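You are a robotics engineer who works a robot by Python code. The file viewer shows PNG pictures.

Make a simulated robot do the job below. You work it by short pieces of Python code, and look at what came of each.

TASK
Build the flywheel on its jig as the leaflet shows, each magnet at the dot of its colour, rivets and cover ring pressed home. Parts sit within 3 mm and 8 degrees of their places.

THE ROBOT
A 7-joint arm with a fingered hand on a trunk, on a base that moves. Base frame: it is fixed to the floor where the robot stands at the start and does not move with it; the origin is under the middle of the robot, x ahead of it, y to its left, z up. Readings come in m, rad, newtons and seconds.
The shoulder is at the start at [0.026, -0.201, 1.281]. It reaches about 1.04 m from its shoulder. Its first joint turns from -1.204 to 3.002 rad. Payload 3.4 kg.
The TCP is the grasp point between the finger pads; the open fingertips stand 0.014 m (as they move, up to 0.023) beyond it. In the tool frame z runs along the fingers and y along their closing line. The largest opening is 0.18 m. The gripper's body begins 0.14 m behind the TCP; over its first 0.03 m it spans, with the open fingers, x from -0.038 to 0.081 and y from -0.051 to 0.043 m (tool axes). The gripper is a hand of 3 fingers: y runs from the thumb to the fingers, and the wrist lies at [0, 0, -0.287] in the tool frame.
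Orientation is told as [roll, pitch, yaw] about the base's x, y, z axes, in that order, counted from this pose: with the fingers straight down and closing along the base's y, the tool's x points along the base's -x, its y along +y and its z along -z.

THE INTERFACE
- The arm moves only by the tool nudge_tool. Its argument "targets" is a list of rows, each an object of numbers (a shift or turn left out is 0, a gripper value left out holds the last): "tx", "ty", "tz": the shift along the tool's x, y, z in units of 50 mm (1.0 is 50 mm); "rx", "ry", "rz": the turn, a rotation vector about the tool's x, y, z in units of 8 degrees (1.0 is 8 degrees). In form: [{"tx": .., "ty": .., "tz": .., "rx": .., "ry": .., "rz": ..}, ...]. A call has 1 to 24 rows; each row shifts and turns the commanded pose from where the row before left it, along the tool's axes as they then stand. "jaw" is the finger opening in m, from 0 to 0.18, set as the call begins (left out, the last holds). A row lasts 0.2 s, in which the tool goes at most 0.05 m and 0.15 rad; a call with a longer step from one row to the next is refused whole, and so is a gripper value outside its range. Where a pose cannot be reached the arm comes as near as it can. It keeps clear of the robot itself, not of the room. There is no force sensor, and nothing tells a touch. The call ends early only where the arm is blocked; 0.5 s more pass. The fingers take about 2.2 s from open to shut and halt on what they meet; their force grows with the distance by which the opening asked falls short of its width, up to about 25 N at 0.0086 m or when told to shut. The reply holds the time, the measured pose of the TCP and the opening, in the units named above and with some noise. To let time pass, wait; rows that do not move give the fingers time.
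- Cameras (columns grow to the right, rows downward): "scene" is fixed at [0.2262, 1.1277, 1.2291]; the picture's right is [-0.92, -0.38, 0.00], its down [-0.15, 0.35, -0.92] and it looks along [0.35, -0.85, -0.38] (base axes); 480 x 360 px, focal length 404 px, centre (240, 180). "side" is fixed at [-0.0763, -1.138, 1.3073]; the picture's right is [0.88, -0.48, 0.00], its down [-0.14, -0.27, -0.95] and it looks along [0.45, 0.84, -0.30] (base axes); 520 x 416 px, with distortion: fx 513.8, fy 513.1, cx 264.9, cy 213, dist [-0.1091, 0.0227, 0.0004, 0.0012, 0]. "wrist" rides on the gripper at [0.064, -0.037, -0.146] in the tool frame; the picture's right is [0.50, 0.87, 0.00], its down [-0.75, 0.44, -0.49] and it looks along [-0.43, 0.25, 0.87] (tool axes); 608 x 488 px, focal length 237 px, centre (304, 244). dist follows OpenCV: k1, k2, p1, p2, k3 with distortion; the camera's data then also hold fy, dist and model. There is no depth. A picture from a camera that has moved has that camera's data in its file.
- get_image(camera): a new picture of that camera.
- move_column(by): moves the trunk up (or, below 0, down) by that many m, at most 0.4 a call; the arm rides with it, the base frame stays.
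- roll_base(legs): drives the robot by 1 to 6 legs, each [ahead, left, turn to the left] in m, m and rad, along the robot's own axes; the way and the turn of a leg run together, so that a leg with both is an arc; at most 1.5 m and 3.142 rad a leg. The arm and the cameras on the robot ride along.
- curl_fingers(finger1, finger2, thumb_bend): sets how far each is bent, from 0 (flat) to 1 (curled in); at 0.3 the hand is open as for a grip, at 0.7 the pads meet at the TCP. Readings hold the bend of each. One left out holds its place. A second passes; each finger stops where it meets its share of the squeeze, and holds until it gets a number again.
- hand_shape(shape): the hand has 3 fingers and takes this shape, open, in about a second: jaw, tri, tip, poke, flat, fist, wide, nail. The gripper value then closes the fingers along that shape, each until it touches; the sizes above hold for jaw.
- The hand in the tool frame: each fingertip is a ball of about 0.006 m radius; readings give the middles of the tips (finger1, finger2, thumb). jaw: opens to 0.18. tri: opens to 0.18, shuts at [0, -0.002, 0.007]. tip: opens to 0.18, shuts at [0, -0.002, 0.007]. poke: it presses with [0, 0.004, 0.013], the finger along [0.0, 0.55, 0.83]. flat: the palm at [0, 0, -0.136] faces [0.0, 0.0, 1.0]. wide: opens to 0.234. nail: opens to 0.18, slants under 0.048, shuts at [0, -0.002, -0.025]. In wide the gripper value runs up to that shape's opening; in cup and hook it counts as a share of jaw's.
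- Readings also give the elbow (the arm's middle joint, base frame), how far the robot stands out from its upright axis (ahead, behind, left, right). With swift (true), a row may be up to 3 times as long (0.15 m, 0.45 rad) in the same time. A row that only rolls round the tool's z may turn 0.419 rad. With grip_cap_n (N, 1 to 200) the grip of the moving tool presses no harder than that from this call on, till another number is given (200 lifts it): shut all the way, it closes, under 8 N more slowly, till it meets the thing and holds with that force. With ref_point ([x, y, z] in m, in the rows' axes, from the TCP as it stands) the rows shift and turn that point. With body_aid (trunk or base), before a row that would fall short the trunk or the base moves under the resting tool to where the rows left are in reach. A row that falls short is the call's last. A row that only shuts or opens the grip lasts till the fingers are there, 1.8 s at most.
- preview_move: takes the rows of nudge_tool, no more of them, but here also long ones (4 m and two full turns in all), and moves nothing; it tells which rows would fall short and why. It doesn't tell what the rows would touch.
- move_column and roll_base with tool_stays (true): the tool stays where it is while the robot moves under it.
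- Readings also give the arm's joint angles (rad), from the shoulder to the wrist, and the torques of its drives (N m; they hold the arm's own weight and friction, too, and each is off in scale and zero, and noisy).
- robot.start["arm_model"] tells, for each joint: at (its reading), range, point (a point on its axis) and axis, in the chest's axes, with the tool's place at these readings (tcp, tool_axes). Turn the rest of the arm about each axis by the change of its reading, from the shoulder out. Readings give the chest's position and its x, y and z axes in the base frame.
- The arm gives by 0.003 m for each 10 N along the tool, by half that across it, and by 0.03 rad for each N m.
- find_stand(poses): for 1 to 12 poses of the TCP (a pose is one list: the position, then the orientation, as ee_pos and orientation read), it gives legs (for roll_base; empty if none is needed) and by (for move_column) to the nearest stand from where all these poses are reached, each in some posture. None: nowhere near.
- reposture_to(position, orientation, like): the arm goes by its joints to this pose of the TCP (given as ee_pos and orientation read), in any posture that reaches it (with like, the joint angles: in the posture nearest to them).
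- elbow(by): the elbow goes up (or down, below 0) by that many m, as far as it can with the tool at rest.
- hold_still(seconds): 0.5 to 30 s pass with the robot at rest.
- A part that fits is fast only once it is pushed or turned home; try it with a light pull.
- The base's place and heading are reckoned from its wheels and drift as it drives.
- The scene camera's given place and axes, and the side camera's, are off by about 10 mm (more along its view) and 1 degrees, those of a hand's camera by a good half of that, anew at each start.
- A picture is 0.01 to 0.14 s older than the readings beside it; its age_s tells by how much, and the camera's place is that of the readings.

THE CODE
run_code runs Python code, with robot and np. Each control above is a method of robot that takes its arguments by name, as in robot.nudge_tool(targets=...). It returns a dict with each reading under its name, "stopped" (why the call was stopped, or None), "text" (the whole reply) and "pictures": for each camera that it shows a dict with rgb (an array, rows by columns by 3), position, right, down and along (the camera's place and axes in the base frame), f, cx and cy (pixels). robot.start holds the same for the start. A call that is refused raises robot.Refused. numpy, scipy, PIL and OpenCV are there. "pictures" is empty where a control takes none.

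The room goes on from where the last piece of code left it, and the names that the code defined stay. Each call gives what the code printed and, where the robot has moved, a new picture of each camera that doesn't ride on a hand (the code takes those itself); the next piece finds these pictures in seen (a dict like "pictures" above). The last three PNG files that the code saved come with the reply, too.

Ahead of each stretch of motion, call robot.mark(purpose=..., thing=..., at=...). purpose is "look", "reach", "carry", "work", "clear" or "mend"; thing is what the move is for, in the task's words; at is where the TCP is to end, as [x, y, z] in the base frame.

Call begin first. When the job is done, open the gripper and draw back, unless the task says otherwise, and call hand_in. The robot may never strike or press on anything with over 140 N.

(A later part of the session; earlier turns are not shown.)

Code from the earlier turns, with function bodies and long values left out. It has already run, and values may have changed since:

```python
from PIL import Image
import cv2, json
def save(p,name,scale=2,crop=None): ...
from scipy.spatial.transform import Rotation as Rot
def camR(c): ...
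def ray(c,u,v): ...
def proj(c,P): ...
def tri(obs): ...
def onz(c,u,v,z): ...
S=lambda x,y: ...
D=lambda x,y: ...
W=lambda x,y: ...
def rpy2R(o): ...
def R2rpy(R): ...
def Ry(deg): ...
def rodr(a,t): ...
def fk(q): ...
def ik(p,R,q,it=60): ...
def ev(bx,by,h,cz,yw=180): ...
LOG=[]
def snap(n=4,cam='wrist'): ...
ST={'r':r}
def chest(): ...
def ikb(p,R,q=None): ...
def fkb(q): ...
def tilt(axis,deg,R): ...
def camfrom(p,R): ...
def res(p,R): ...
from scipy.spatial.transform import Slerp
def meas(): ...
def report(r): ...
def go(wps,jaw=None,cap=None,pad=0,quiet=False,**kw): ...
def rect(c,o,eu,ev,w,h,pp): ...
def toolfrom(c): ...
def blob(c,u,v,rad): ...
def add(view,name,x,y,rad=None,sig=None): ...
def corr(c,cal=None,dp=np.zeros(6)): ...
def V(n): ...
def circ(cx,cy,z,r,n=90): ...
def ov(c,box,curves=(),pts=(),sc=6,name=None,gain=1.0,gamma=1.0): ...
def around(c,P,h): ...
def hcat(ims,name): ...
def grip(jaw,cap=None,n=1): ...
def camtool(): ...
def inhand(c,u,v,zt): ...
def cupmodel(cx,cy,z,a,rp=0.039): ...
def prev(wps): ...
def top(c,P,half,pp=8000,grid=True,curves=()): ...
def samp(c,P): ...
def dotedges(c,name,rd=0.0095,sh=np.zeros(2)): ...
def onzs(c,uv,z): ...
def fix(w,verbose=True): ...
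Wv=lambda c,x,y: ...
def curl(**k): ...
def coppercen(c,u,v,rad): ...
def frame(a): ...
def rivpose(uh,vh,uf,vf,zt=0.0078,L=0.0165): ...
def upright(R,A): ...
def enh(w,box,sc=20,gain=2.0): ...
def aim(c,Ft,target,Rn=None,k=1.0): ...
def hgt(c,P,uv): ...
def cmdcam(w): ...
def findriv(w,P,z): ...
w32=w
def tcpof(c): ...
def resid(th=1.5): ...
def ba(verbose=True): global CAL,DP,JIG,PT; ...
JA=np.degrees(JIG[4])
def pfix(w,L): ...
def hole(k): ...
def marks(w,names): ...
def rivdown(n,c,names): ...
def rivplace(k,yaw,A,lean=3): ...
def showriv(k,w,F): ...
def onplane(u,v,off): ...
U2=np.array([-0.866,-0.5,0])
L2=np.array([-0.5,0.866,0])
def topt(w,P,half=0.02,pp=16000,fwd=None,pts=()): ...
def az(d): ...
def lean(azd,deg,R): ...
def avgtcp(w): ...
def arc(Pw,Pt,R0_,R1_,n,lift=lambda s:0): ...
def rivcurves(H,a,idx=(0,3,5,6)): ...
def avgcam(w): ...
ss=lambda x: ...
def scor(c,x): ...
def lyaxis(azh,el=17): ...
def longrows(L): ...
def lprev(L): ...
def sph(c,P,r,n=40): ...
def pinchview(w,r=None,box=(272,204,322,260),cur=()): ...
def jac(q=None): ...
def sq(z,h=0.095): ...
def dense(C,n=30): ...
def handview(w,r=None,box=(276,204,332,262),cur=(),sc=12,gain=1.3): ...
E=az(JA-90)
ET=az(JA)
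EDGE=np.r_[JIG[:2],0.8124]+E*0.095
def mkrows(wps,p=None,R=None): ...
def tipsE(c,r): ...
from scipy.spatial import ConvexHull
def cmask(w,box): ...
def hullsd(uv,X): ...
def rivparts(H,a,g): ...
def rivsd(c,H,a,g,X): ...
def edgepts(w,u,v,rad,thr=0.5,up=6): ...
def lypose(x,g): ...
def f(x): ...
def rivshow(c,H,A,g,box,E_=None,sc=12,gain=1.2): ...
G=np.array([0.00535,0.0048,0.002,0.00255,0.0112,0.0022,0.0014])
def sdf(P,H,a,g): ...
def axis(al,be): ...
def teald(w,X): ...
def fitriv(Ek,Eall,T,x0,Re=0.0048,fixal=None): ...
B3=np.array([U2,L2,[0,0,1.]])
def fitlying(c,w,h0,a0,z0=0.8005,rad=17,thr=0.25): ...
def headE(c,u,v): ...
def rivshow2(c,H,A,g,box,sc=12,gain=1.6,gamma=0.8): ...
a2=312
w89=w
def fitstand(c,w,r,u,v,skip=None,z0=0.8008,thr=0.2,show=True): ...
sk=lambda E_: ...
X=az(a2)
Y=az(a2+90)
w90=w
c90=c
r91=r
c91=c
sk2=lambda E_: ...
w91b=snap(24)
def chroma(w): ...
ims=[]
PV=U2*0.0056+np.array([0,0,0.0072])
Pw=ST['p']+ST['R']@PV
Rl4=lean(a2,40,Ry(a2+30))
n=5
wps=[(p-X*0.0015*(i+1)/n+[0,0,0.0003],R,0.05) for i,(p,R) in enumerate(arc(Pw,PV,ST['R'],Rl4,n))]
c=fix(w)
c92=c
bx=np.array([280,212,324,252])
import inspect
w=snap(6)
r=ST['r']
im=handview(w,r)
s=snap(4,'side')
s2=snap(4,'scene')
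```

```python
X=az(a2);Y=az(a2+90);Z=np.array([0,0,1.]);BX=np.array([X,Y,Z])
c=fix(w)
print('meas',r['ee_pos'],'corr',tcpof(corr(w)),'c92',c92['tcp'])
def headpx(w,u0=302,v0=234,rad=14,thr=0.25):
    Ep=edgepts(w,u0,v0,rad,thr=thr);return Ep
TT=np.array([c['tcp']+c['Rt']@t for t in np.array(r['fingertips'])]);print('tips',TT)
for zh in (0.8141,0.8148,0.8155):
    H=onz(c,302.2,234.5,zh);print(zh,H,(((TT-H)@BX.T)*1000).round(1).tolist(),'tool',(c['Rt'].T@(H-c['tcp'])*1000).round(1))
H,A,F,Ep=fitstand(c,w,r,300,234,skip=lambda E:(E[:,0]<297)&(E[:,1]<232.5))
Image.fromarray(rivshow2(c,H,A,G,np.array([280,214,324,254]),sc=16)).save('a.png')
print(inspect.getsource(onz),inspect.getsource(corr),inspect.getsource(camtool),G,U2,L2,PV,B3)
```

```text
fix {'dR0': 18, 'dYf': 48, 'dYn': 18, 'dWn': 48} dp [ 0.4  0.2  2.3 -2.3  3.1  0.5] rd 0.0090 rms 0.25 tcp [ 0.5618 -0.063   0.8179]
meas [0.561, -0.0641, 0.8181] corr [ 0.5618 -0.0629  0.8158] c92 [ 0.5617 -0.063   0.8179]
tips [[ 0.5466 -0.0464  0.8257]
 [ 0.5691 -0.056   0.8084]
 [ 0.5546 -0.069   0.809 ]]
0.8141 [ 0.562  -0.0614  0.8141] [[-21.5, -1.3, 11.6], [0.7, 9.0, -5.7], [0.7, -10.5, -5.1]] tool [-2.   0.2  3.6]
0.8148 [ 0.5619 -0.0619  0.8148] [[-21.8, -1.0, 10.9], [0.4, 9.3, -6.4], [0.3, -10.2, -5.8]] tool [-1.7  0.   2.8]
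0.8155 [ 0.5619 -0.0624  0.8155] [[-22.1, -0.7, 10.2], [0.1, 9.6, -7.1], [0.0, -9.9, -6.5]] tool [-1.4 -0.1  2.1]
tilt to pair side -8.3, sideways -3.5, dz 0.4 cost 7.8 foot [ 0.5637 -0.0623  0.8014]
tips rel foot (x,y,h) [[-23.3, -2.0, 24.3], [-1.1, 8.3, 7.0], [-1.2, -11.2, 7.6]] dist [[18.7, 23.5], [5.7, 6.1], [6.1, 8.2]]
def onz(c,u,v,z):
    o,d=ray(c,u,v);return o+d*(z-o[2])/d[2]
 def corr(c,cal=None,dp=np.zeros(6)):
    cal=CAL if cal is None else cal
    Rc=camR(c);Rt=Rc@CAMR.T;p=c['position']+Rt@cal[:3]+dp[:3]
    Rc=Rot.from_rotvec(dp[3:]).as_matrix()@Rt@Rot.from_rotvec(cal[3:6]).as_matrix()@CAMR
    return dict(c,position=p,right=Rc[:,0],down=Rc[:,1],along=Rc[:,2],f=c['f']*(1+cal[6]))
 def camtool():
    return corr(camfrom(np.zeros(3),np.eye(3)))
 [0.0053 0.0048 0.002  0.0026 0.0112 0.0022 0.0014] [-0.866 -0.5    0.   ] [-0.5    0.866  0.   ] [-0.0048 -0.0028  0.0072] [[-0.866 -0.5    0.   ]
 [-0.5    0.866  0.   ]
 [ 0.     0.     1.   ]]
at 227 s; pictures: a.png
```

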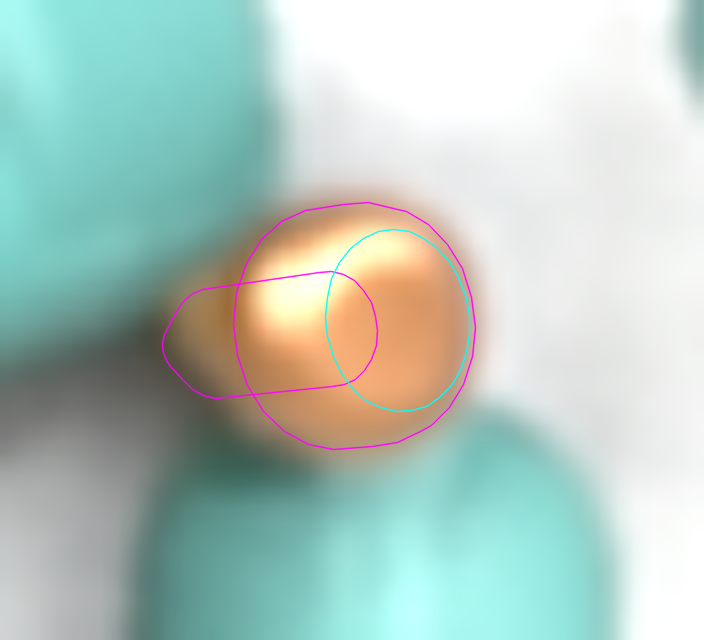

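```python
w=snap(24);print(w['sd'])
from scipy.ndimage import gaussian_filter
def rl(im,sig,n=15,up=4):
    im=cv2.resize((im/255.)**2.2,None,fx=up,fy=up,interpolation=cv2.INTER_CUBIC).clip(1e-4,None);e=im.copy();g=lambda x:gaussian_filter(x,(sig*up,sig*up,0),mode='nearest')
    for i in range(n): e=e*g(im/g(e))
    return 255*e.clip(0,1)**(1/2.2)
box=np.array([280,214,324,254])
d=rl(w['rgb'][box[1]:box[3],box[0]:box[2]],1.0,25)
d=cv2.resize(d,None,fx=3,fy=3,interpolation=cv2.INTER_CUBIC);d=(255*(np.clip(d*1.5,0,255)/255)**0.75).astype(np.uint8)
ims=[d]
H=onz(c,302.2,234.5,0.8148)
for tx in (-8,0,8):
    A=-(np.tan(np.radians(tx))*X+Z);A/=np.linalg.norm(A);im=d.copy()
    for P in rivparts(H,A,G):
        uv=(proj(c,P)-box[:2])*12;cv2.polylines(im,[uv[ConvexHull(uv).vertices].astype(np.int32)],True,(255,0,255),1,cv2.LINE_AA)
    ims.append(im)
Image.fromarray(np.vstack([np.hstack(ims[:2]),np.hstack(ims[2:])])).save('a.png')
```

```text
7.079383850097656
at 227 s; pictures: a.png
```

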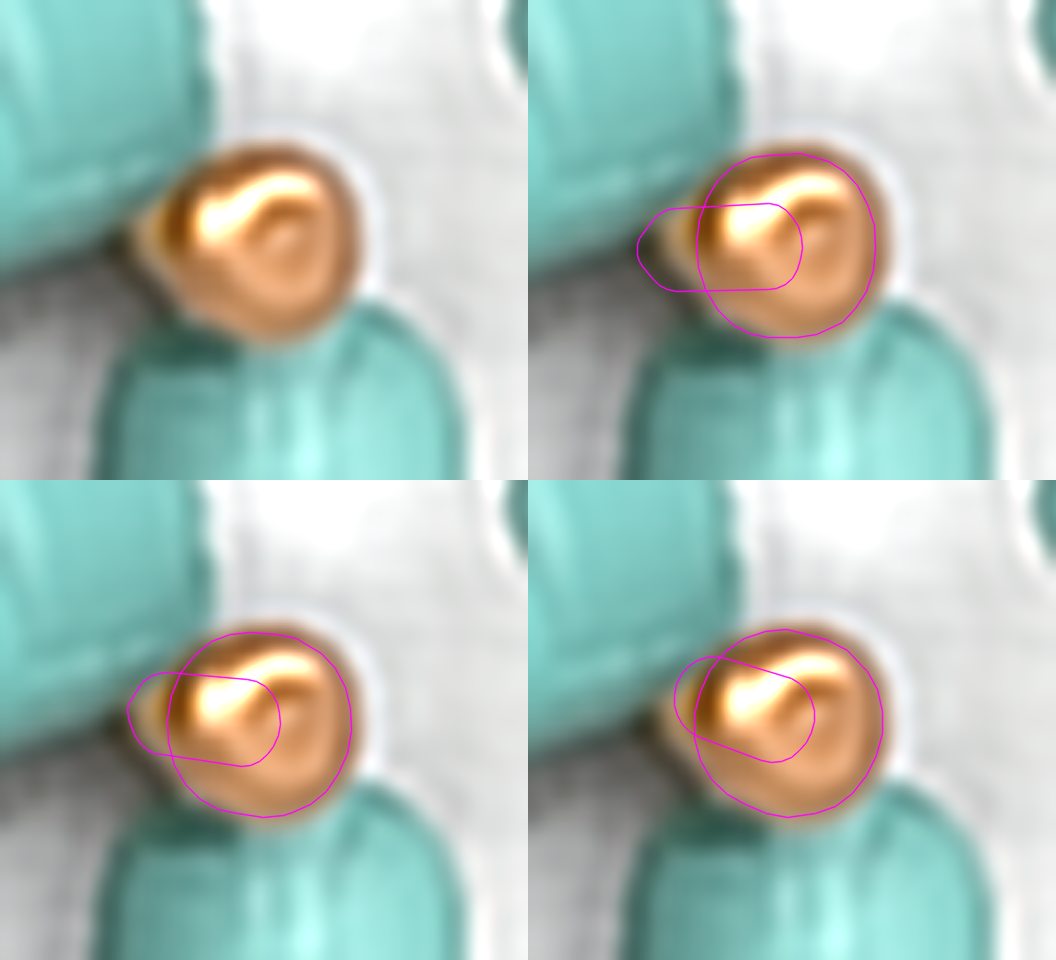

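```python
def look(tag=None,n=10,box=np.array([280,210,328,254]),dec=True):
    global w,c,r
    w=snap(n);r=ST['r'];c=fix(w,verbose=False)
    TT=np.array([c['tcp']+c['Rt']@t for t in np.array(r['fingertips'])])
    print('tcp',c['tcp'],'tips rel F0',(((TT-F0)@BX.T)*1000).round(1).tolist(),'tq',r['joint torques'])
    d=rl(w['rgb'][box[1]:box[3],box[0]:box[2]],1.0,15)
    d=cv2.resize(d,None,fx=3,fy=3,interpolation=cv2.INTER_CUBIC);d=(255*(np.clip(d*1.4,0,255)/255)**0.8).astype(np.uint8);im=d.copy()
    for P in rivparts(F0+Z*0.0136,-Z,G):
        uv=(proj(c,P)-box[:2])*12;cv2.polylines(im,[uv[ConvexHull(uv).vertices].astype(np.int32)],True,(255,0,255),1,cv2.LINE_AA)
    Image.fromarray(np.hstack([d,im])).save('a.png')
    if tag: globals()['w%s'%tag]=w;globals()['c%s'%tag]=c;globals()['r%s'%tag]=r
F0=np.array([0.5619,-0.0619,0.8005])
robot.mark(purpose='mend',thing='rivet',at=(ST['p']-[0,0,0.0015]).tolist())
curl(finger1=0.668)
go([(ST['p']-[0,0,0.0014],None,0.0007)])
look(93)
```

```text
t 228.0 pos [ 0.5609 -0.0643  0.818 ] err mm [-0.8 -2.6  0.7] rot err deg [ 0.04  0.03 -0.09] w 0.0088 q [-0.65  1.77 -0.87  1.41  0.03  1.01  1.12] stopped None
tips [[0.0135, 0.008, 0.0064], [-0.0102, 0.0059, 0.0074], [-0.0001, -0.0108, 0.0071]] [0.66, 0.68, 0.68]
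t 228.9 pos [ 0.56   -0.064   0.8169] err mm [-1.7 -2.3  1. ] rot err deg [-0.05  0.05 -0.02] w 0.0083 q [-0.65  1.77 -0.87  1.41  0.03  1.    1.12] stopped None
tcp [ 0.5609 -0.0628  0.8166] tips rel F0 [[-16.9, -0.3, 20.0], [-0.3, 8.9, 6.6], [-0.4, -10.6, 7.2]] tq [3.72, 18.26, 1.65, -0.73, 0.28, 0.56, -0.09]
at 229 s; pictures: scene, side, a.png
```

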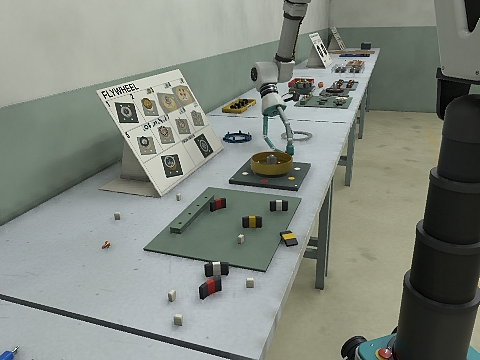

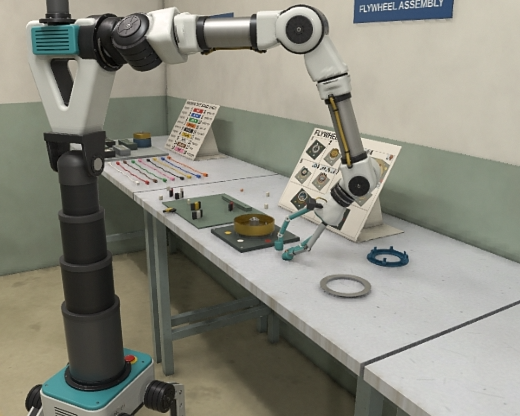

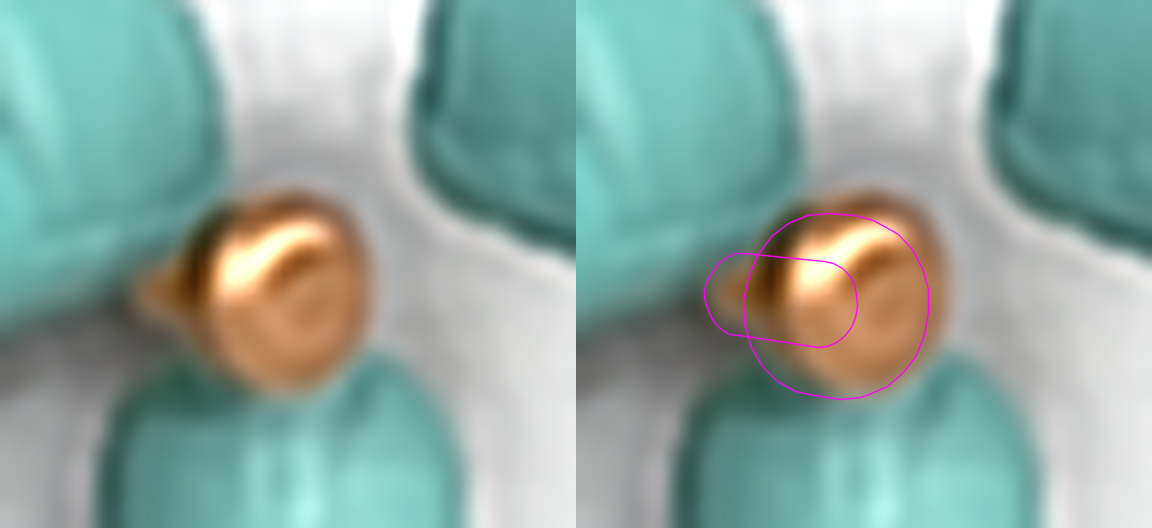

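```python
H,A,F,Ep=fitstand(c,w,r,301,234,skip=lambda E:(E[:,0]<297)&(E[:,1]<231.5))
def showfit(H,A,box=np.array([280,210,328,254])):
    d=rl(w['rgb'][box[1]:box[3],box[0]:box[2]],1.0,15)
    d=cv2.resize(d,None,fx=4,fy=4,interpolation=cv2.INTER_CUBIC);im=(255*(np.clip(d*1.4,0,255)/255)**0.8).astype(np.uint8)
    for P in rivparts(H,A,G):
        uv=(proj(c,P)-box[:2])*16;cv2.polylines(im,[uv[ConvexHull(uv).vertices].astype(np.int32)],True,(255,0,255),1,cv2.LINE_AA)
    return im
Hh=onz(c,303.6,233.8,0.8141);print(Hh,(Hh-F0)@BX.T*1000)
Image.fromarray(np.hstack([showfit(H,A),showfit(Hh,-Z)])).save('a.png')
```

```text
tilt to pair side -7.7, sideways -2.6, dz 0.3 cost 6.3 foot [ 0.5626 -0.0618  0.8013]
tips rel foot (x,y,h) [[-17.3, -0.8, 19.2], [-0.7, 8.3, 5.8], [-0.7, -11.2, 6.4]] dist [[11.1, 15.7], [6.6, 6.0], [7.0, 8.3]]
[ 0.5606 -0.0609  0.8141] [-1.6032 -0.3571 13.6   ]
at 229 s; pictures: a.png
```

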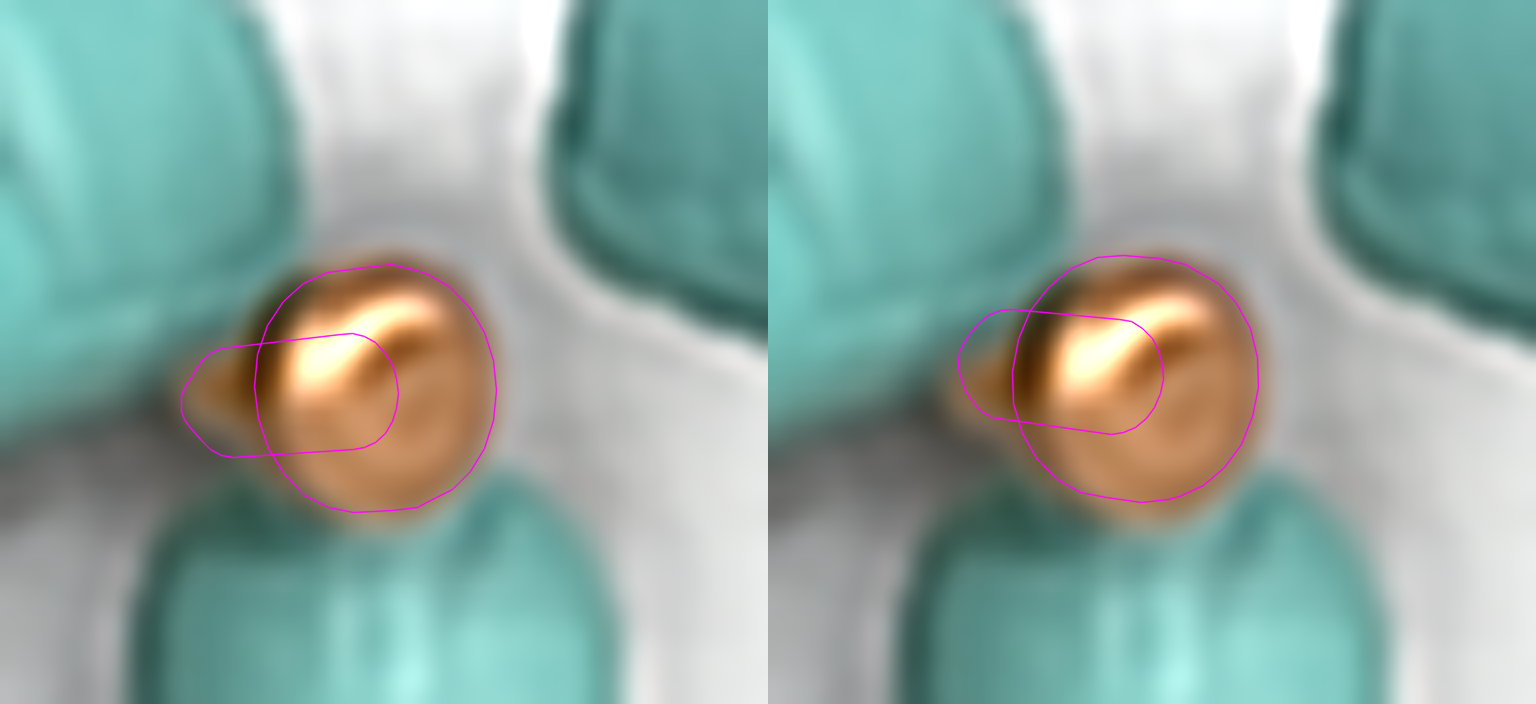

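```python
def pivot_to(Pt,target,Rn,n=4,k=1.0,**kw):
    p1=aim(c,Pt,target,Rn,k);A0=ST['p']+ST['R']@Pt;A1=p1+Rn@Pt;sl=Slerp([0,1],Rot.from_matrix([ST['R'],Rn]));W=[]
    for s in np.linspace(0,1,n+1)[1:]:
        Rs=sl(s).as_matrix();W.append((A0+(A1-A0)*s-Rs@Pt,Rs))
    return go(W,**kw)
F0=np.array([0.5612,-0.0612,0.8005])
curl(finger1=0.678)
def pm(): return np.array(ST['r']['fingertips'])[1:].mean(0)
pivot_to(pm(),F0+X*0.0026+Z*0.0071,lean(312,30,Ry(342)),5)
look(94)
```

```text
t 230.0 pos [ 0.56   -0.0639  0.8169] err mm [-1.7 -2.2  1. ] rot err deg [ 0.04  0.03 -0.09] w 0.0056 q [-0.65  1.77 -0.87  1.41  0.03  1.    1.12] stopped None
tips [[0.0119, 0.0074, 0.0069], [-0.0102, 0.0059, 0.0074], [-0.0004, -0.0099, 0.0072]] [0.67, 0.68, 0.68]
t 232.2 pos [ 0.5621 -0.0645  0.8165] err mm [-0.2 -2.7  0.4] rot err deg [-0.06  0.2  -0.02] w 0.0058 q [-0.56  1.9  -1.01  1.64  0.13  0.73  1.05] stopped None
tcp [ 0.5626 -0.0634  0.8163] tips rel F0 [[-13.1, 0.0, 16.8], [4.0, 10.4, 6.9], [3.9, -9.8, 6.8]] tq [3.48, 17.71, 1.21, -0.85, 0.07, 0.35, 0.05]
at 232 s; pictures: scene, side, a.png
```

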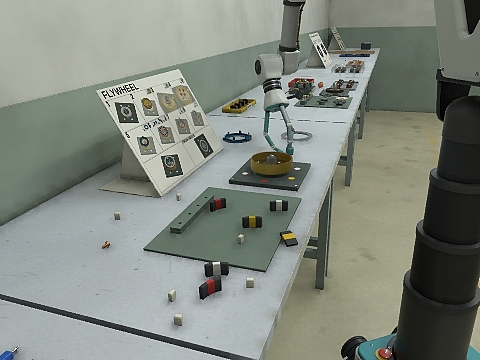

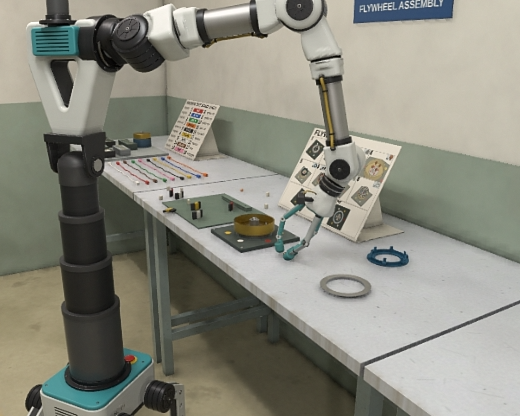

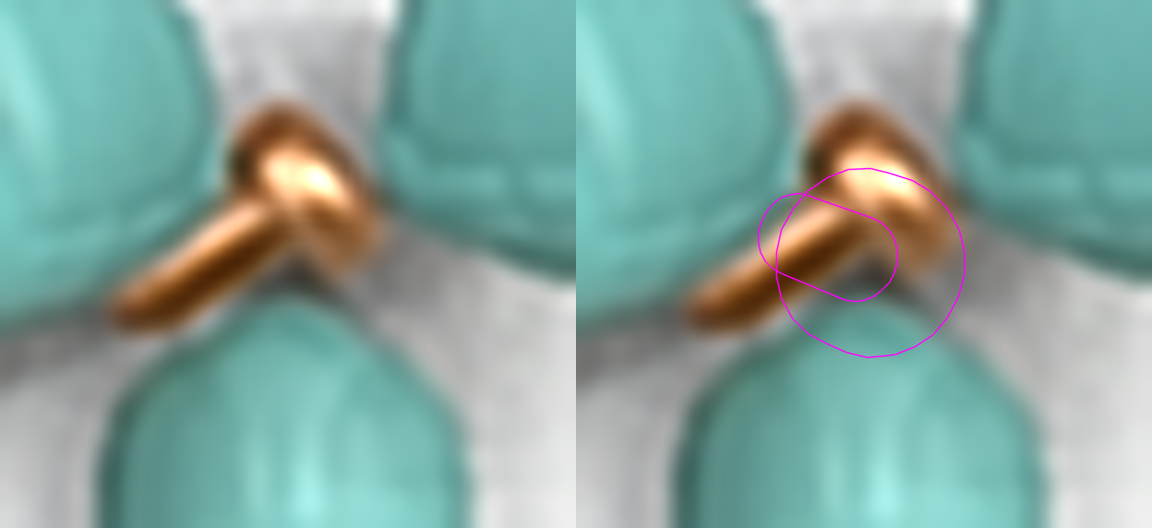

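```python
print(len(LOG))
last=None
for i,e in enumerate(LOG):
    R_=rpy2R(e['orientation']);zl=np.degrees(np.arccos(-R_[2,2]));la=np.degrees(np.arctan2(-R_[1,2],-R_[0,2]));yw=np.degrees(np.arctan2(R_[1,1],R_[0,1]))-90
    tp=np.array(e['fingertips']);rr=np.linalg.norm(tp[:,:2],axis=1)*1000
    print(i,e['clock'],e['shape'][:4],np.round(e['ee_pos'],3).tolist(),'ln %.0f@%.0f y%.0f'%(zl,la%360,yw%360),'r',rr.round(1).tolist(),'z',(tp[:,2]*1000).round(0).astype(int).tolist())
```

```text
-13, 7]
39 68.6 fing [0.571, 0.1, 0.857] ln 9@5 y108 r [10.9, 135.5, 10.3] z [6, -13, 7]
40 69.6 fing [0.57, 0.099, 0.896] ln 9@5 y108 r [10.9, 135.5, 10.3] z [6, -13, 7]
41 72.5 jaw [0.469, 0.483, 0.848] ln 0@351 y47 r [21.0, 20.5, 20.6] z [7, 6, 6]
42 73.5 jaw [0.467, 0.483, 0.827] ln 0@317 y47 r [21.0, 20.5, 20.6] z [7, 6, 6]
43 75.0 jaw [0.467, 0.483, 0.827] ln 0@317 y47 r [8.2, 11.8, 11.1] z [6, 7, 7]
44 76.4 jaw [0.474, 0.473, 0.866] ln 0@284 y47 r [8.2, 11.8, 11.1] z [6, 7, 7]
45 81.1 jaw [0.574, 0.094, 0.855] ln 8@299 y167 r [7.1, 10.3, 11.9] z [8, 6, 7]
46 82.5 jaw [0.576, 0.093, 0.849] ln 8@298 y167 r [6.6, 11.6, 11.3] z [5, 7, 6]
47 83.5 jaw [0.573, 0.095, 0.847] ln 3@199 y167 r [6.6, 11.6, 11.3] z [7, 7, 7]
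48 84.9 jaw [0.573, 0.096, 0.847] ln 3@199 y167 r [9.9, 13.7, 14.3] z [6, 7, 7]
49 86.3 jaw [0.574, 0.108, 0.895] ln 3@199 y167 r [15.7, 15.4, 15.9] z [8, 7, 7]
50 89.6 jaw [0.706, 0.491, 0.84] ln 0@257 y257 r [21.4, 19.7, 20.6] z [7, 6, 7]
51 90.4 jaw [0.709, 0.494, 0.821] ln 0@224 y257 r [21.4, 19.7, 20.6] z [7, 6, 7]
52 91.0 jaw [0.707, 0.494, 0.82] ln 0@224 y257 r [21.4, 19.7, 20.6] z [7, 6, 7]
53 92.4 jaw [0.707, 0.494, 0.82] ln 0@224 y257 r [10.3, 8.1, 9.9] z [7, 6, 6]
54 93.8 jaw [0.704, 0.482, 0.864] ln 0@59 y257 r [10.3, 9.5, 9.9] z [7, 7, 6]
55 95.4 jaw [0.712, 0.487, 0.817] ln 0@279 y257 r [8.6, 9.6, 9.9] z [7, 7, 6]
56 95.8 jaw [0.712, 0.486, 0.817] ln 0@296 y257 r [8.6, 9.6, 9.9] z [7, 7, 6]
57 97.1 fing [0.712, 0.486, 0.817] ln 0@279 y257 r [3.6, 16.4, 5.9] z [5, 7, 4]
58 98.2 fing [0.712, 0.486, 0.817] ln 0@279 y257 r [8.2, 19.0, 11.1] z [7, 7, 7]
59 99.9 fing [0.723, 0.49, 0.856] ln 0@279 y257 r [8.2, 19.0, 11.1] z [7, 7, 7]
60 101.0 jaw [0.7, 0.476, 0.834] ln 0@15 y240 r [21.1, 21.3, 22.0] z [6, 7, 6]
61 102.5 jaw [0.712, 0.468, 0.814] ln 0@301 y211 r [19.0, 20.0, 18.9] z [7, 7, 7]
62 102.8 jaw [0.712, 0.468, 0.814] ln 0@301 y211 r [19.0, 19.4, 18.9] z [7, 7, 7]
63 104.2 fing [0.711, 0.469, 0.815] ln 0@323 y211 r [19.0, 15.2, 10.9] z [7, 8, 6]
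64 105.3 fing [0.712, 0.469, 0.819] ln 0@301 y211 r [19.0, 14.2, 12.4] z [7, 8, 8]
65 106.2 fing [0.712, 0.469, 0.82] ln 0@301 y211 r [19.0, 17.6, 16.5] z [7, 7, 7]
66 107.0 fing [0.712, 0.468, 0.816] ln 0@301 y211 r [19.0, 17.6, 16.5] z [7, 7, 7]
67 108.3 fing [0.712, 0.468, 0.815] ln 0@301 y211 r [19.0, 12.2, 9.2] z [7, 6, 7]
68 109.2 fing [0.713, 0.468, 0.82] ln 0@301 y211 r [19.0, 12.2, 10.6] z [7, 7, 7]
69 110.9 fing [0.75, 0.575, 0.824] ln 0@170 y260 r [19.0, 12.2, 10.6] z [7, 7, 7]
70 112.1 fing [0.747, 0.575, 0.815] ln 0@325 y280 r [19.0, 12.2, 10.6] z [7, 7, 7]
71 113.5 fing [0.748, 0.575, 0.816] ln 0@180 y280 r [19.0, 15.1, 16.3] z [7, 8, 7]
72 116.3 fing [0.744, 0.568, 0.823] ln 56@250 y268 r [19.0, 17.0, 17.6] z [7, 7, 7]
73 117.6 fing [0.744, 0.568, 0.823] ln 56@250 y268 r [55.5, 17.0, 17.6] z [11, 7, 7]
74 119.0 fing [0.744, 0.568, 0.823] ln 56@250 y268 r [100.2, 14.1, 15.8] z [2, 7, 6]
75 120.0 fing [0.744, 0.567, 0.817] ln 56@250 y268 r [118.3, 15.9, 15.5] z [-5, 6, 7]
76 120.8 fing [0.745, 0.568, 0.816] ln 56@250 y268 r [128.1, 14.1, 15.0] z [-9, 7, 6]
77 122.2 fing [0.745, 0.568, 0.816] ln 56@250 y268 r [136.2, 10.9, 12.0] z [-13, 7, 6]
78 123.3 fing [0.745, 0.57, 0.824] ln 56@250 y268 r [136.2, 11.9, 14.3] z [-13, 7, 8]
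79 124.7 fing [0.745, 0.57, 0.824] ln 56@250 y268 r [136.2, 11.8, 14.3] z [-13, 8, 8]
80 135.1 fing [0.577, 0.134, 0.856] ln 14@47 y256 r [136.2, 7.9, 11.6] z [-13, 6, 7]
81 139.1 jaw [0.41, 0.168, 0.839] ln 0@317 y217 r [23.4, 21.9, 22.1] z [8, 7, 7]
82 140.2 jaw [0.412, 0.168, 0.815] ln 0@180 y214 r [23.4, 21.9, 22.1] z [8, 7, 7]
83 141.9 jaw [0.412, 0.169, 0.815] ln 0@304 y214 r [7.5, 10.1, 8.4] z [7, 7, 7]
84 143.5 jaw [0.433, 0.149, 0.82] ln 0@282 y210 r [7.5, 10.1, 8.4] z [7, 7, 7]
85 147.0 jaw [0.562, -0.073, 0.815] ln 0@289 y140 r [7.5, 10.0, 8.4] z [7, 7, 7]
86 148.9 jaw [0.56, -0.073, 0.816] ln 0@289 y140 r [17.2, 17.4, 16.9] z [9, 7, 7]
87 150.5 jaw [0.561, -0.074, 0.849] ln 0@315 y108 r [17.2, 17.4, 16.9] z [9, 7, 7]
88 151.8 fing [0.561, -0.074, 0.848] ln 0@302 y108 r [52.7, 17.4, 18.7] z [11, 7, 7]
89 156.9 fing [0.562, -0.078, 0.825] ln 56@308 y326 r [135.1, 17.4, 18.7] z [-14, 7, 7]
90 157.7 fing [0.562, -0.078, 0.826] ln 56@308 y326 r [135.1, 15.8, 12.9] z [-14, 7, 6]
91 159.3 fing [0.562, -0.078, 0.817] ln 56@308 y326 r [136.0, 13.5, 12.9] z [-13, 8, 6]
92 160.5 fing [0.563, -0.078, 0.816] ln 56@308 y326 r [136.0, 12.4, 9.8] z [-13, 8, 8]
93 161.0 fing [0.563, -0.078, 0.816] ln 56@308 y326 r [136.0, 11.7, 9.6] z [-13, 9, 8]
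94 162.2 fing [0.563, -0.077, 0.826] ln 56@308 y326 r [136.0, 8.0, 8.3] z [-13, 6, 7]
95 166.4 jaw [0.552, -0.031, 0.833] ln 0@85 y302 r [22.4, 20.4, 20.7] z [7, 9, 8]
96 167.4 jaw [0.553, -0.029, 0.816] ln 0@58 y302 r [22.4, 20.4, 20.7] z [7, 9, 8]
97 168.8 jaw [0.554, -0.028, 0.816] ln 0@65 y302 r [8.7, 8.0, 8.9] z [7, 7, 7]
98 169.8 jaw [0.554, -0.029, 0.825] ln 0@85 y302 r [9.0, 7.4, 8.9] z [7, 6, 7]
99 173.5 jaw [0.56, 0.023, 0.828] ln 0@21 y122 r [9.0, 7.4, 8.9] z [7, 6, 7]
100 174.5 fing [0.559, 0.023, 0.828] ln 0@24 y122 r [14.6, 10.2, 10.9] z [7, 7, 8]
101 177.3 fing [0.559, 0.02, 0.824] ln 31@272 y119 r [14.6, 10.2, 9.8] z [7, 7, 7]
102 178.3 fing [0.559, 0.02, 0.824] ln 31@273 y119 r [14.6, 10.7, 9.8] z [7, 7, 7]
103 179.1 jaw [0.558, 0.02, 0.824] ln 31@273 y119 r [11.3, 10.1, 7.6] z [7, 8, 8]
104 180.9 jaw [0.56, 0.011, 0.828] ln 31@272 y119 r [11.1, 10.1, 7.6] z [8, 8, 8]
105 183.4 jaw [0.575, -0.036, 0.827] ln 0@25 y115 r [10.7, 10.1, 7.6] z [7, 8, 8]
106 184.7 fing [0.574, -0.036, 0.827] ln 0@351 y115 r [32.0, 4.5, 5.3] z [11, 6, 7]
107 185.7 jaw [0.574, -0.038, 0.822] ln 0@351 y115 r [25.4, 25.7, 26.5] z [7, 7, 7]
108 187.3 jaw [0.577, -0.022, 0.827] ln 0@25 y115 r [25.4, 25.7, 26.5] z [7, 7, 7]
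109 189.0 jaw [0.573, -0.043, 0.836] ln 0@336 y122 r [21.7, 22.1, 21.3] z [6, 6, 7]
110 190.2 jaw [0.573, -0.038, 0.816] ln 0@41 y123 r [21.7, 22.1, 21.3] z [6, 6, 7]
111 191.8 jaw [0.573, -0.038, 0.816] ln 0@41 y123 r [7.9, 8.8, 7.4] z [7, 7, 7]
112 194.8 jaw [0.562, 0.024, 0.826] ln 0@51 y122 r [9.6, 9.2, 7.4] z [6, 7, 7]
113 195.7 fing [0.561, 0.024, 0.826] ln 0@32 y122 r [14.8, 10.8, 11.7] z [6, 7, 8]
114 198.5 fing [0.558, 0.022, 0.823] ln 36@272 y117 r [16.2, 10.6, 10.9] z [7, 7, 7]
115 199.7 fing [0.559, 0.02, 0.823] ln 36@272 y117 r [15.2, 11.8, 11.0] z [7, 9, 8]
116 201.7 fing [0.56, 0.016, 0.823] ln 36@272 y117 r [13.8, 12.8, 11.0] z [7, 9, 8]
117 202.5 jaw [0.56, 0.016, 0.823] ln 36@272 y117 r [10.8, 9.0, 8.4] z [7, 7, 7]
118 204.1 jaw [0.56, 0.006, 0.832] ln 36@272 y117 r [10.8, 9.7, 8.4] z [7, 8, 7]
119 206.9 jaw [0.561, -0.028, 0.849] ln 0@33 y150 r [11.8, 8.8, 8.4] z [7, 7, 7]
120 210.8 jaw [0.6, -0.09, 0.819] ln 35@15 y41 r [10.4, 8.8, 8.4] z [7, 7, 7]
121 211.8 jaw [0.6, -0.091, 0.816] ln 35@15 y41 r [10.4, 9.0, 8.4] z [7, 8, 7]
122 212.7 fing [0.6, -0.091, 0.816] ln 35@15 y41 r [14.2, 10.2, 8.4] z [7, 7, 7]
123 213.5 jaw [0.6, -0.09, 0.816] ln 35@15 y41 r [11.4, 9.9, 6.8] z [7, 8, 6]
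124 216.0 jaw [0.605, -0.096, 0.817] ln 55@318 y336 r [11.4, 9.9, 6.8] z [7, 7, 6]
125 218.1 jaw [0.583, -0.075, 0.819] ln 16@319 y347 r [11.4, 9.6, 6.8] z [7, 7, 6]
126 220.1 jaw [0.565, -0.063, 0.819] ln 50@312 y332 r [11.4, 9.6, 6.8] z [7, 7, 6]
127 221.5 jaw [0.564, -0.064, 0.815] ln 50@312 y332 r [11.4, 9.6, 6.8] z [7, 7, 6]
128 222.8 fing [0.564, -0.064, 0.816] ln 50@312 y332 r [11.4, 11.3, 10.9] z [7, 6, 7]
129 223.7 fing [0.563, -0.066, 0.818] ln 50@312 y332 r [11.4, 12.1, 9.7] z [7, 7, 8]
130 225.1 fing [0.563, -0.066, 0.818] ln 50@312 y332 r [20.4, 11.8, 10.8] z [7, 7, 7]
131 227.0 fing [0.561, -0.064, 0.818] ln 40@312 y336 r [22.2, 11.8, 10.8] z [8, 7, 7]
132 228.0 fing [0.561, -0.064, 0.818] ln 40@312 y336 r [15.7, 11.8, 10.8] z [6, 7, 7]
133 228.9 fing [0.56, -0.064, 0.817] ln 40@312 y336 r [15.5, 11.8, 10.8] z [8, 7, 7]
134 230.0 fing [0.56, -0.064, 0.817] ln 40@312 y336 r [14.0, 11.8, 9.9] z [7, 7, 7]
135 232.2 fing [0.562, -0.064, 0.816] ln 30@312 y339 r [14.0, 12.3, 10.9] z [7, 7, 7]
at 232 s; pictures: none, as the robot has not moved
```

```python
for i,e in enumerate(LOG[:40]):
    R_=rpy2R(e['orientation']);zl=np.degrees(np.arccos(-R_[2,2]));la=np.degrees(np.arctan2(-R_[1,2],-R_[0,2]));yw=np.degrees(np.arctan2(R_[1,1],R_[0,1]))-90
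    tp=np.array(e['fingertips']);rr=np.linalg.norm(tp[:,:2],axis=1)*1000
    if i>17:print(i,e['clock'],e['shape'][:4],np.round(e['ee_pos'],3).tolist(),'ln %.0f@%.0f y%.0f'%(zl,la%360,yw%360),'r',rr.round(0).tolist())
RK=np.array([0.6435,0.415,0.821]);L=[]
for k,v in list(globals().items()):
    if isinstance(v,dict) and 'rgb' in v and k[0]=='w' and v['rgb'].shape[1]==608:
        cc=corr(v);d=(RK-cc['position']);dist=np.linalg.norm(d)
        if d@cc['along']>0.05:
            u,vv=proj(cc,RK)[0]
            if 0<u<608 and 0<vv<488: L.append((round(dist,3),k,int(u),int(vv),round(np.degrees(np.arccos(-d[2]/dist)))))
L.sort();print(L[:12])
ims=[top(corr(globals()[k]),RK,0.1,3000,grid=False) for _,k,*_ in L[:6]]
Image.fromarray(np.vstack([np.hstack(ims[:3]),np.hstack(ims[3:])]).astype(np.uint8)).save('a.png')
```

```text
18 39.6 jaw [0.555, 0.111, 0.855] ln 0@16 y43 r [28.0, 27.0, 26.0]
19 40.6 jaw [0.556, 0.125, 0.897] ln 0@16 y43 r [28.0, 27.0, 26.0]
20 42.0 fing [0.556, 0.125, 0.897] ln 0@16 y43 r [24.0, 89.0, 25.0]
21 44.0 fing [0.556, 0.332, 0.853] ln 0@17 y17 r [24.0, 119.0, 25.0]
22 45.1 fing [0.556, 0.332, 0.852] ln 0@287 y17 r [24.0, 136.0, 25.0]
23 46.3 fing [0.558, 0.331, 0.828] ln 0@287 y17 r [24.0, 135.0, 25.0]
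24 47.6 fing [0.558, 0.331, 0.828] ln 0@287 y17 r [13.0, 135.0, 10.0]
25 48.9 fing [0.558, 0.309, 0.873] ln 0@216 y17 r [13.0, 135.0, 8.0]
26 51.3 fing [0.546, 0.094, 0.865] ln 9@320 y17 r [13.0, 135.0, 8.0]
27 52.6 fing [0.548, 0.095, 0.855] ln 9@320 y17 r [13.0, 135.0, 8.0]
28 53.4 fing [0.547, 0.094, 0.852] ln 9@320 y17 r [14.0, 135.0, 7.0]
29 54.2 fing [0.547, 0.095, 0.856] ln 9@320 y17 r [14.0, 135.0, 7.0]
30 54.9 fing [0.548, 0.095, 0.856] ln 11@300 y18 r [14.0, 135.0, 7.0]
31 56.3 fing [0.546, 0.094, 0.851] ln 11@300 y18 r [14.0, 135.0, 7.0]
32 57.0 fing [0.546, 0.094, 0.848] ln 11@300 y18 r [14.0, 135.0, 7.0]
33 57.9 fing [0.546, 0.093, 0.848] ln 11@300 y18 r [20.0, 135.0, 19.0]
34 62.0 fing [0.548, 0.467, 0.844] ln 0@356 y107 r [20.0, 135.0, 21.0]
35 62.9 fing [0.548, 0.471, 0.827] ln 0@356 y107 r [20.0, 135.0, 21.0]
36 63.5 fing [0.55, 0.469, 0.828] ln 0@356 y107 r [20.0, 135.0, 21.0]
37 64.8 fing [0.55, 0.469, 0.828] ln 0@356 y107 r [12.0, 135.0, 10.0]
38 66.0 fing [0.552, 0.418, 0.89] ln 0@324 y107 r [11.0, 135.0, 10.0]
39 68.6 fing [0.571, 0.1, 0.857] ln 9@5 y108 r [11.0, 135.0, 10.0]
[(np.float64(0.173), 'w32', 256, 39, 14), (np.float64(0.207), 'w39', 189, 295, 48), (np.float64(0.207), 'w40', 189, 295, 48), (np.float64(0.208), 'w38', 189, 294, 47), (np.float64(0.21), 'w43', 263, 325, 49), (np.float64(0.217), 'w42', 237, 289, 43), (np.float64(0.223), 'w36', 208, 280, 43), (np.float64(0.237), 'w37', 221, 256, 38), (np.float64(0.239), 'w41', 194, 263, 41), (np.float64(0.245), 'w21', 296, 340, 52), (np.float64(0.245), 'w22', 296, 340, 52), (np.float64(0.255), 'w34', 44, 181, 48)]
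at 232 s; pictures: a.png
```

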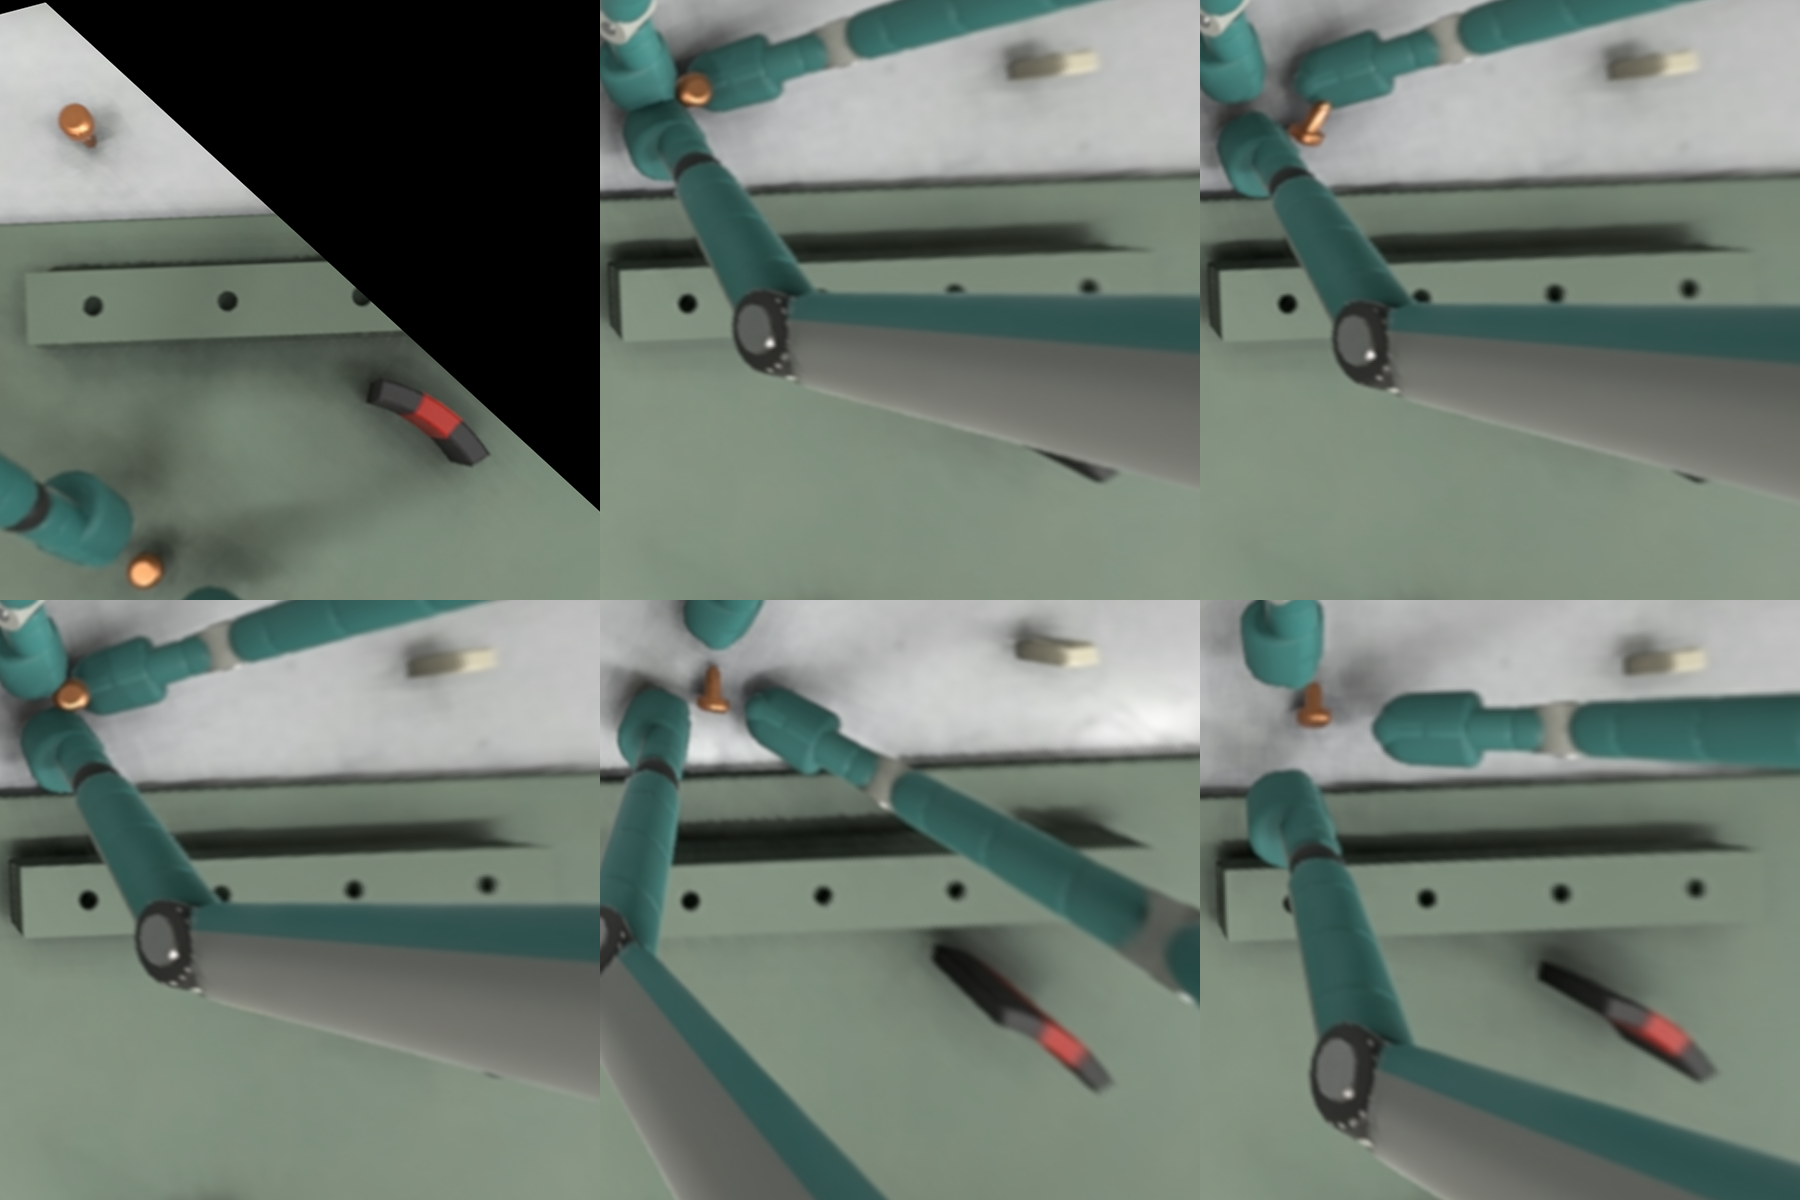

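```python
cc=corr(w32);print(cc['position'],cc.get('sd'))
ims=[]
for (yy,xx) in [(0.484,0.6415),(0.439,0.643),(0.3945,0.6445)]:
    P=np.array([xx,yy,0.821]);d=P-cc['position'];print(np.degrees(np.arctan2(np.hypot(*d[:2]),-d[2])),np.degrees(np.arctan2(d[1],d[0])))
    im=top(cc,P,0.008,35000,grid=False).astype(np.float32);ims.append(np.clip(255*(im/140)**0.7,0,255))
Image.fromarray(np.hstack(ims).astype(np.uint8)).save('a.png')
```

```text
[0.6031 0.4175 0.9891] 5.671076774597168
24.56533610241724 59.97240034108801
15.107479736453831 28.312402036753575
15.745754176686063 -29.003258138741256
at 232 s; pictures: a.png
```

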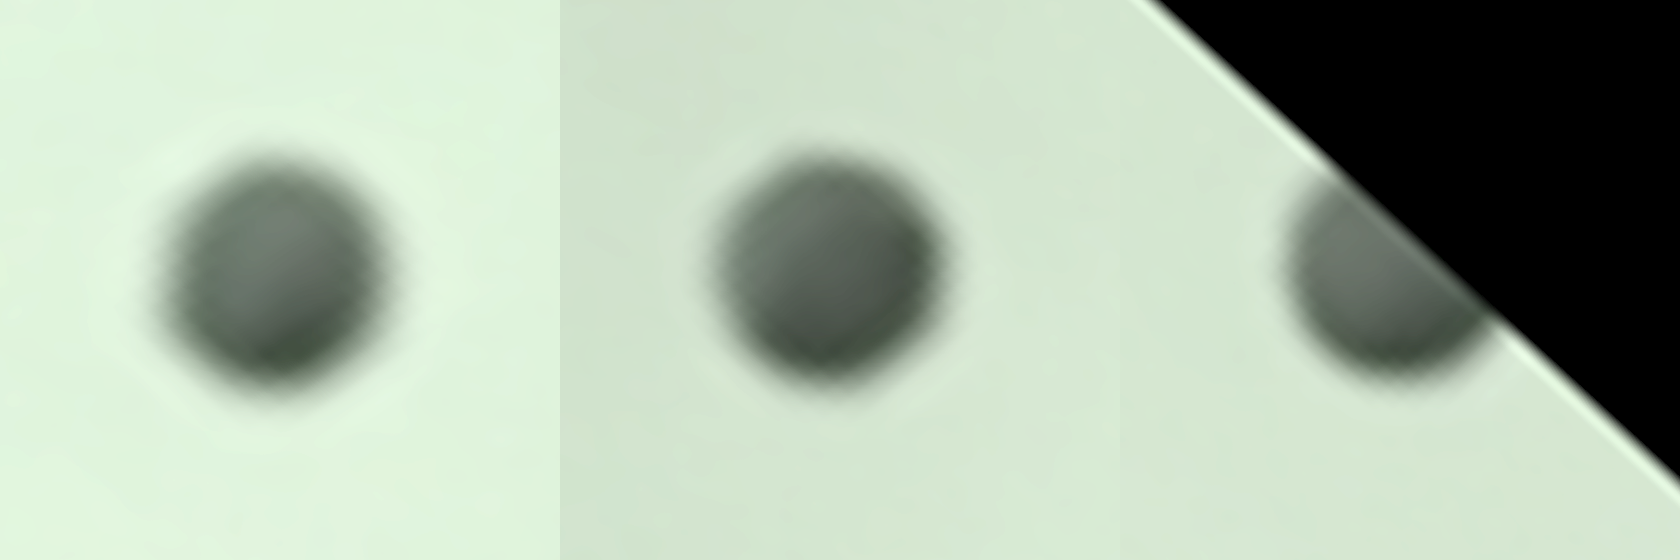

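```python
ct=dict(camtool(),rgb=w['rgb'])
def inplane(u,v,d):
    o,dr=ray(ct,u,v);n=np.cross(d,[0,0,1.]);t=-(o@n)/(dr@n);P=o+t*dr;return np.array([P@d,P[2]])*1000
D1=np.array([0.866,0.5,0]);D2=np.array([-0.866,0.5,0]);D3=np.array([0,-1.,0])
save(w,'a.png',4,crop=(120,170,500,300))
print(r['fingertips'])
print('thumb',[inplane(u,v,D3).round(1) for u,v in [(262,231),(171,248),(165,260),(130,400)]])
print('f1',[inplane(u,v,D1).round(1) for u,v in [(374,212),(447,250),(460,300),(485,450)]])
```

```text
[[0.0119, 0.0074, 0.0069], [-0.0104, 0.0066, 0.0069], [-0.0003, -0.0109, 0.0072]]
thumb [array([ 27.4, -22. ]), array([ 57.9, -66.8]), array([ 56.5, -74. ]), array([  42.2, -117.1])]
f1 [array([ 47. , -17.1]), array([ 60.8, -70.5]), array([ 53.3, -92.4]), array([  39.8, -125.1])]
at 232 s; pictures: a.png
```

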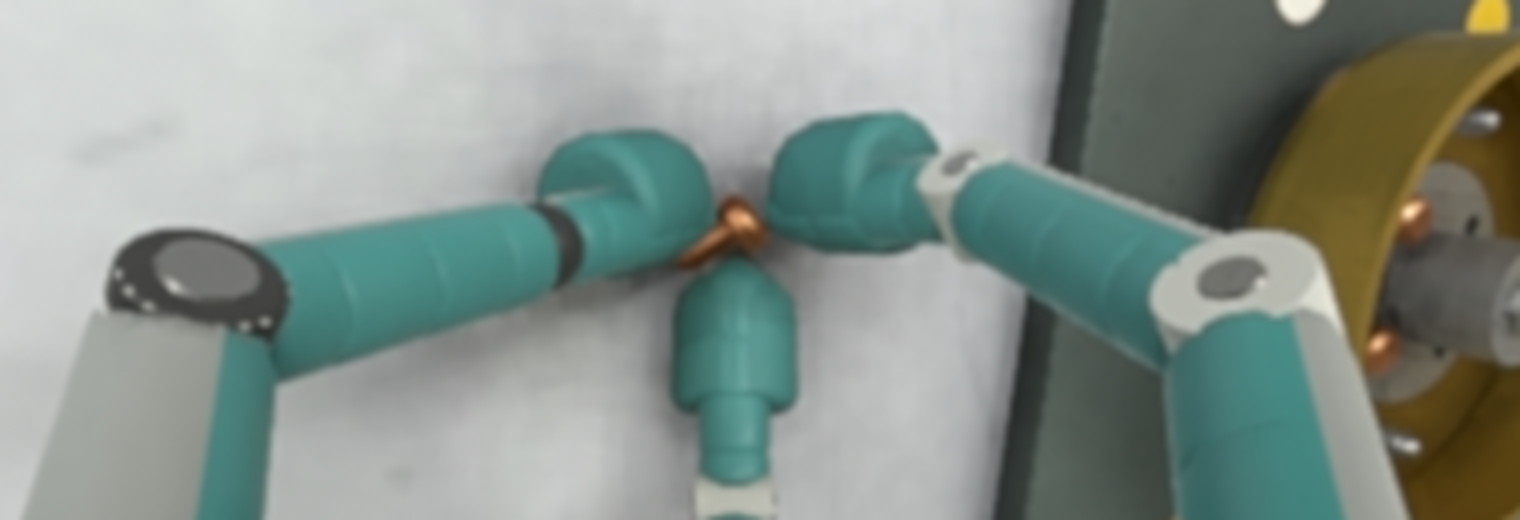

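```python
H0=onz(c,306,225,0.8063);H,aB=fitlying(c,w,H0,132)
print(H,aB,(H-F0)@BX.T*1000)
Image.fromarray(showfit(H,lypose([H[0],H[1],aB],G)[1])).save('a.png')
print(EDGE,E,ET,JIG,JA)
am=robot.start['arm_model'];print([(j['range']) for j in am['joints']] if 'joints' in am else am)
```

```text
lying [  0.5576  -0.0568 133.6186] 0.5786339111069124
[ 0.5576 -0.0568  0.8063] 133.61858411191102 [-5.681   0.2282  5.8214]
[0.5599 0.0181 0.8124] [ 0.0385 -0.9993  0.    ] [0.9993 0.0385 0.    ] [0.5563 0.113  0.8124 0.0761 0.0385] 2.2086862225808077
{'at': [-0.29007, 2.00224, 0.39113, 2.11255, -1.19398, 1.40813, 2.23367], 'range': [[-1.15192, 2.96706], [-0.40143, 2.56563], [-2.56563, 2.56563], [0.03491, 2.51327], [-2.86234, 2.86234], [-2.00713, 2.00713], [-3.00197, 3.00197]], 'point': [[0.0177, -0.1192, 0.0012], [0.0177, -0.1941, 0.0016], [0.0314, -0.2987, 0.0484], [0.095, -0.5377, 0.1599], [0.2036, -0.4913, 0.1551], [0.3519, -0.293, 0.1173], [0.3531, -0.2935, 0.0624]], 'axis': [[-0.0001, -1.0, 0.0054], [-0.9587, 0.0016, 0.2843], [0.1188, -0.9062, 0.4058], [-0.1267, 0.3915, 0.9114], [0.7825, 0.6041, -0.1507], [-0.6135, 0.7895, -0.0207], [0.0217, -0.0093, -0.9997]], 'slides': [False, False, False, False, False, False, False], 'tcp': [0.3581, -0.2957, -0.1698], 'tool_axes': [[-0.9998, 0.0021, -0.0218], [0.0023, 1.0, -0.0093], [0.0217, -0.0093, -0.9997]]}
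at 232 s; pictures: a.png
```

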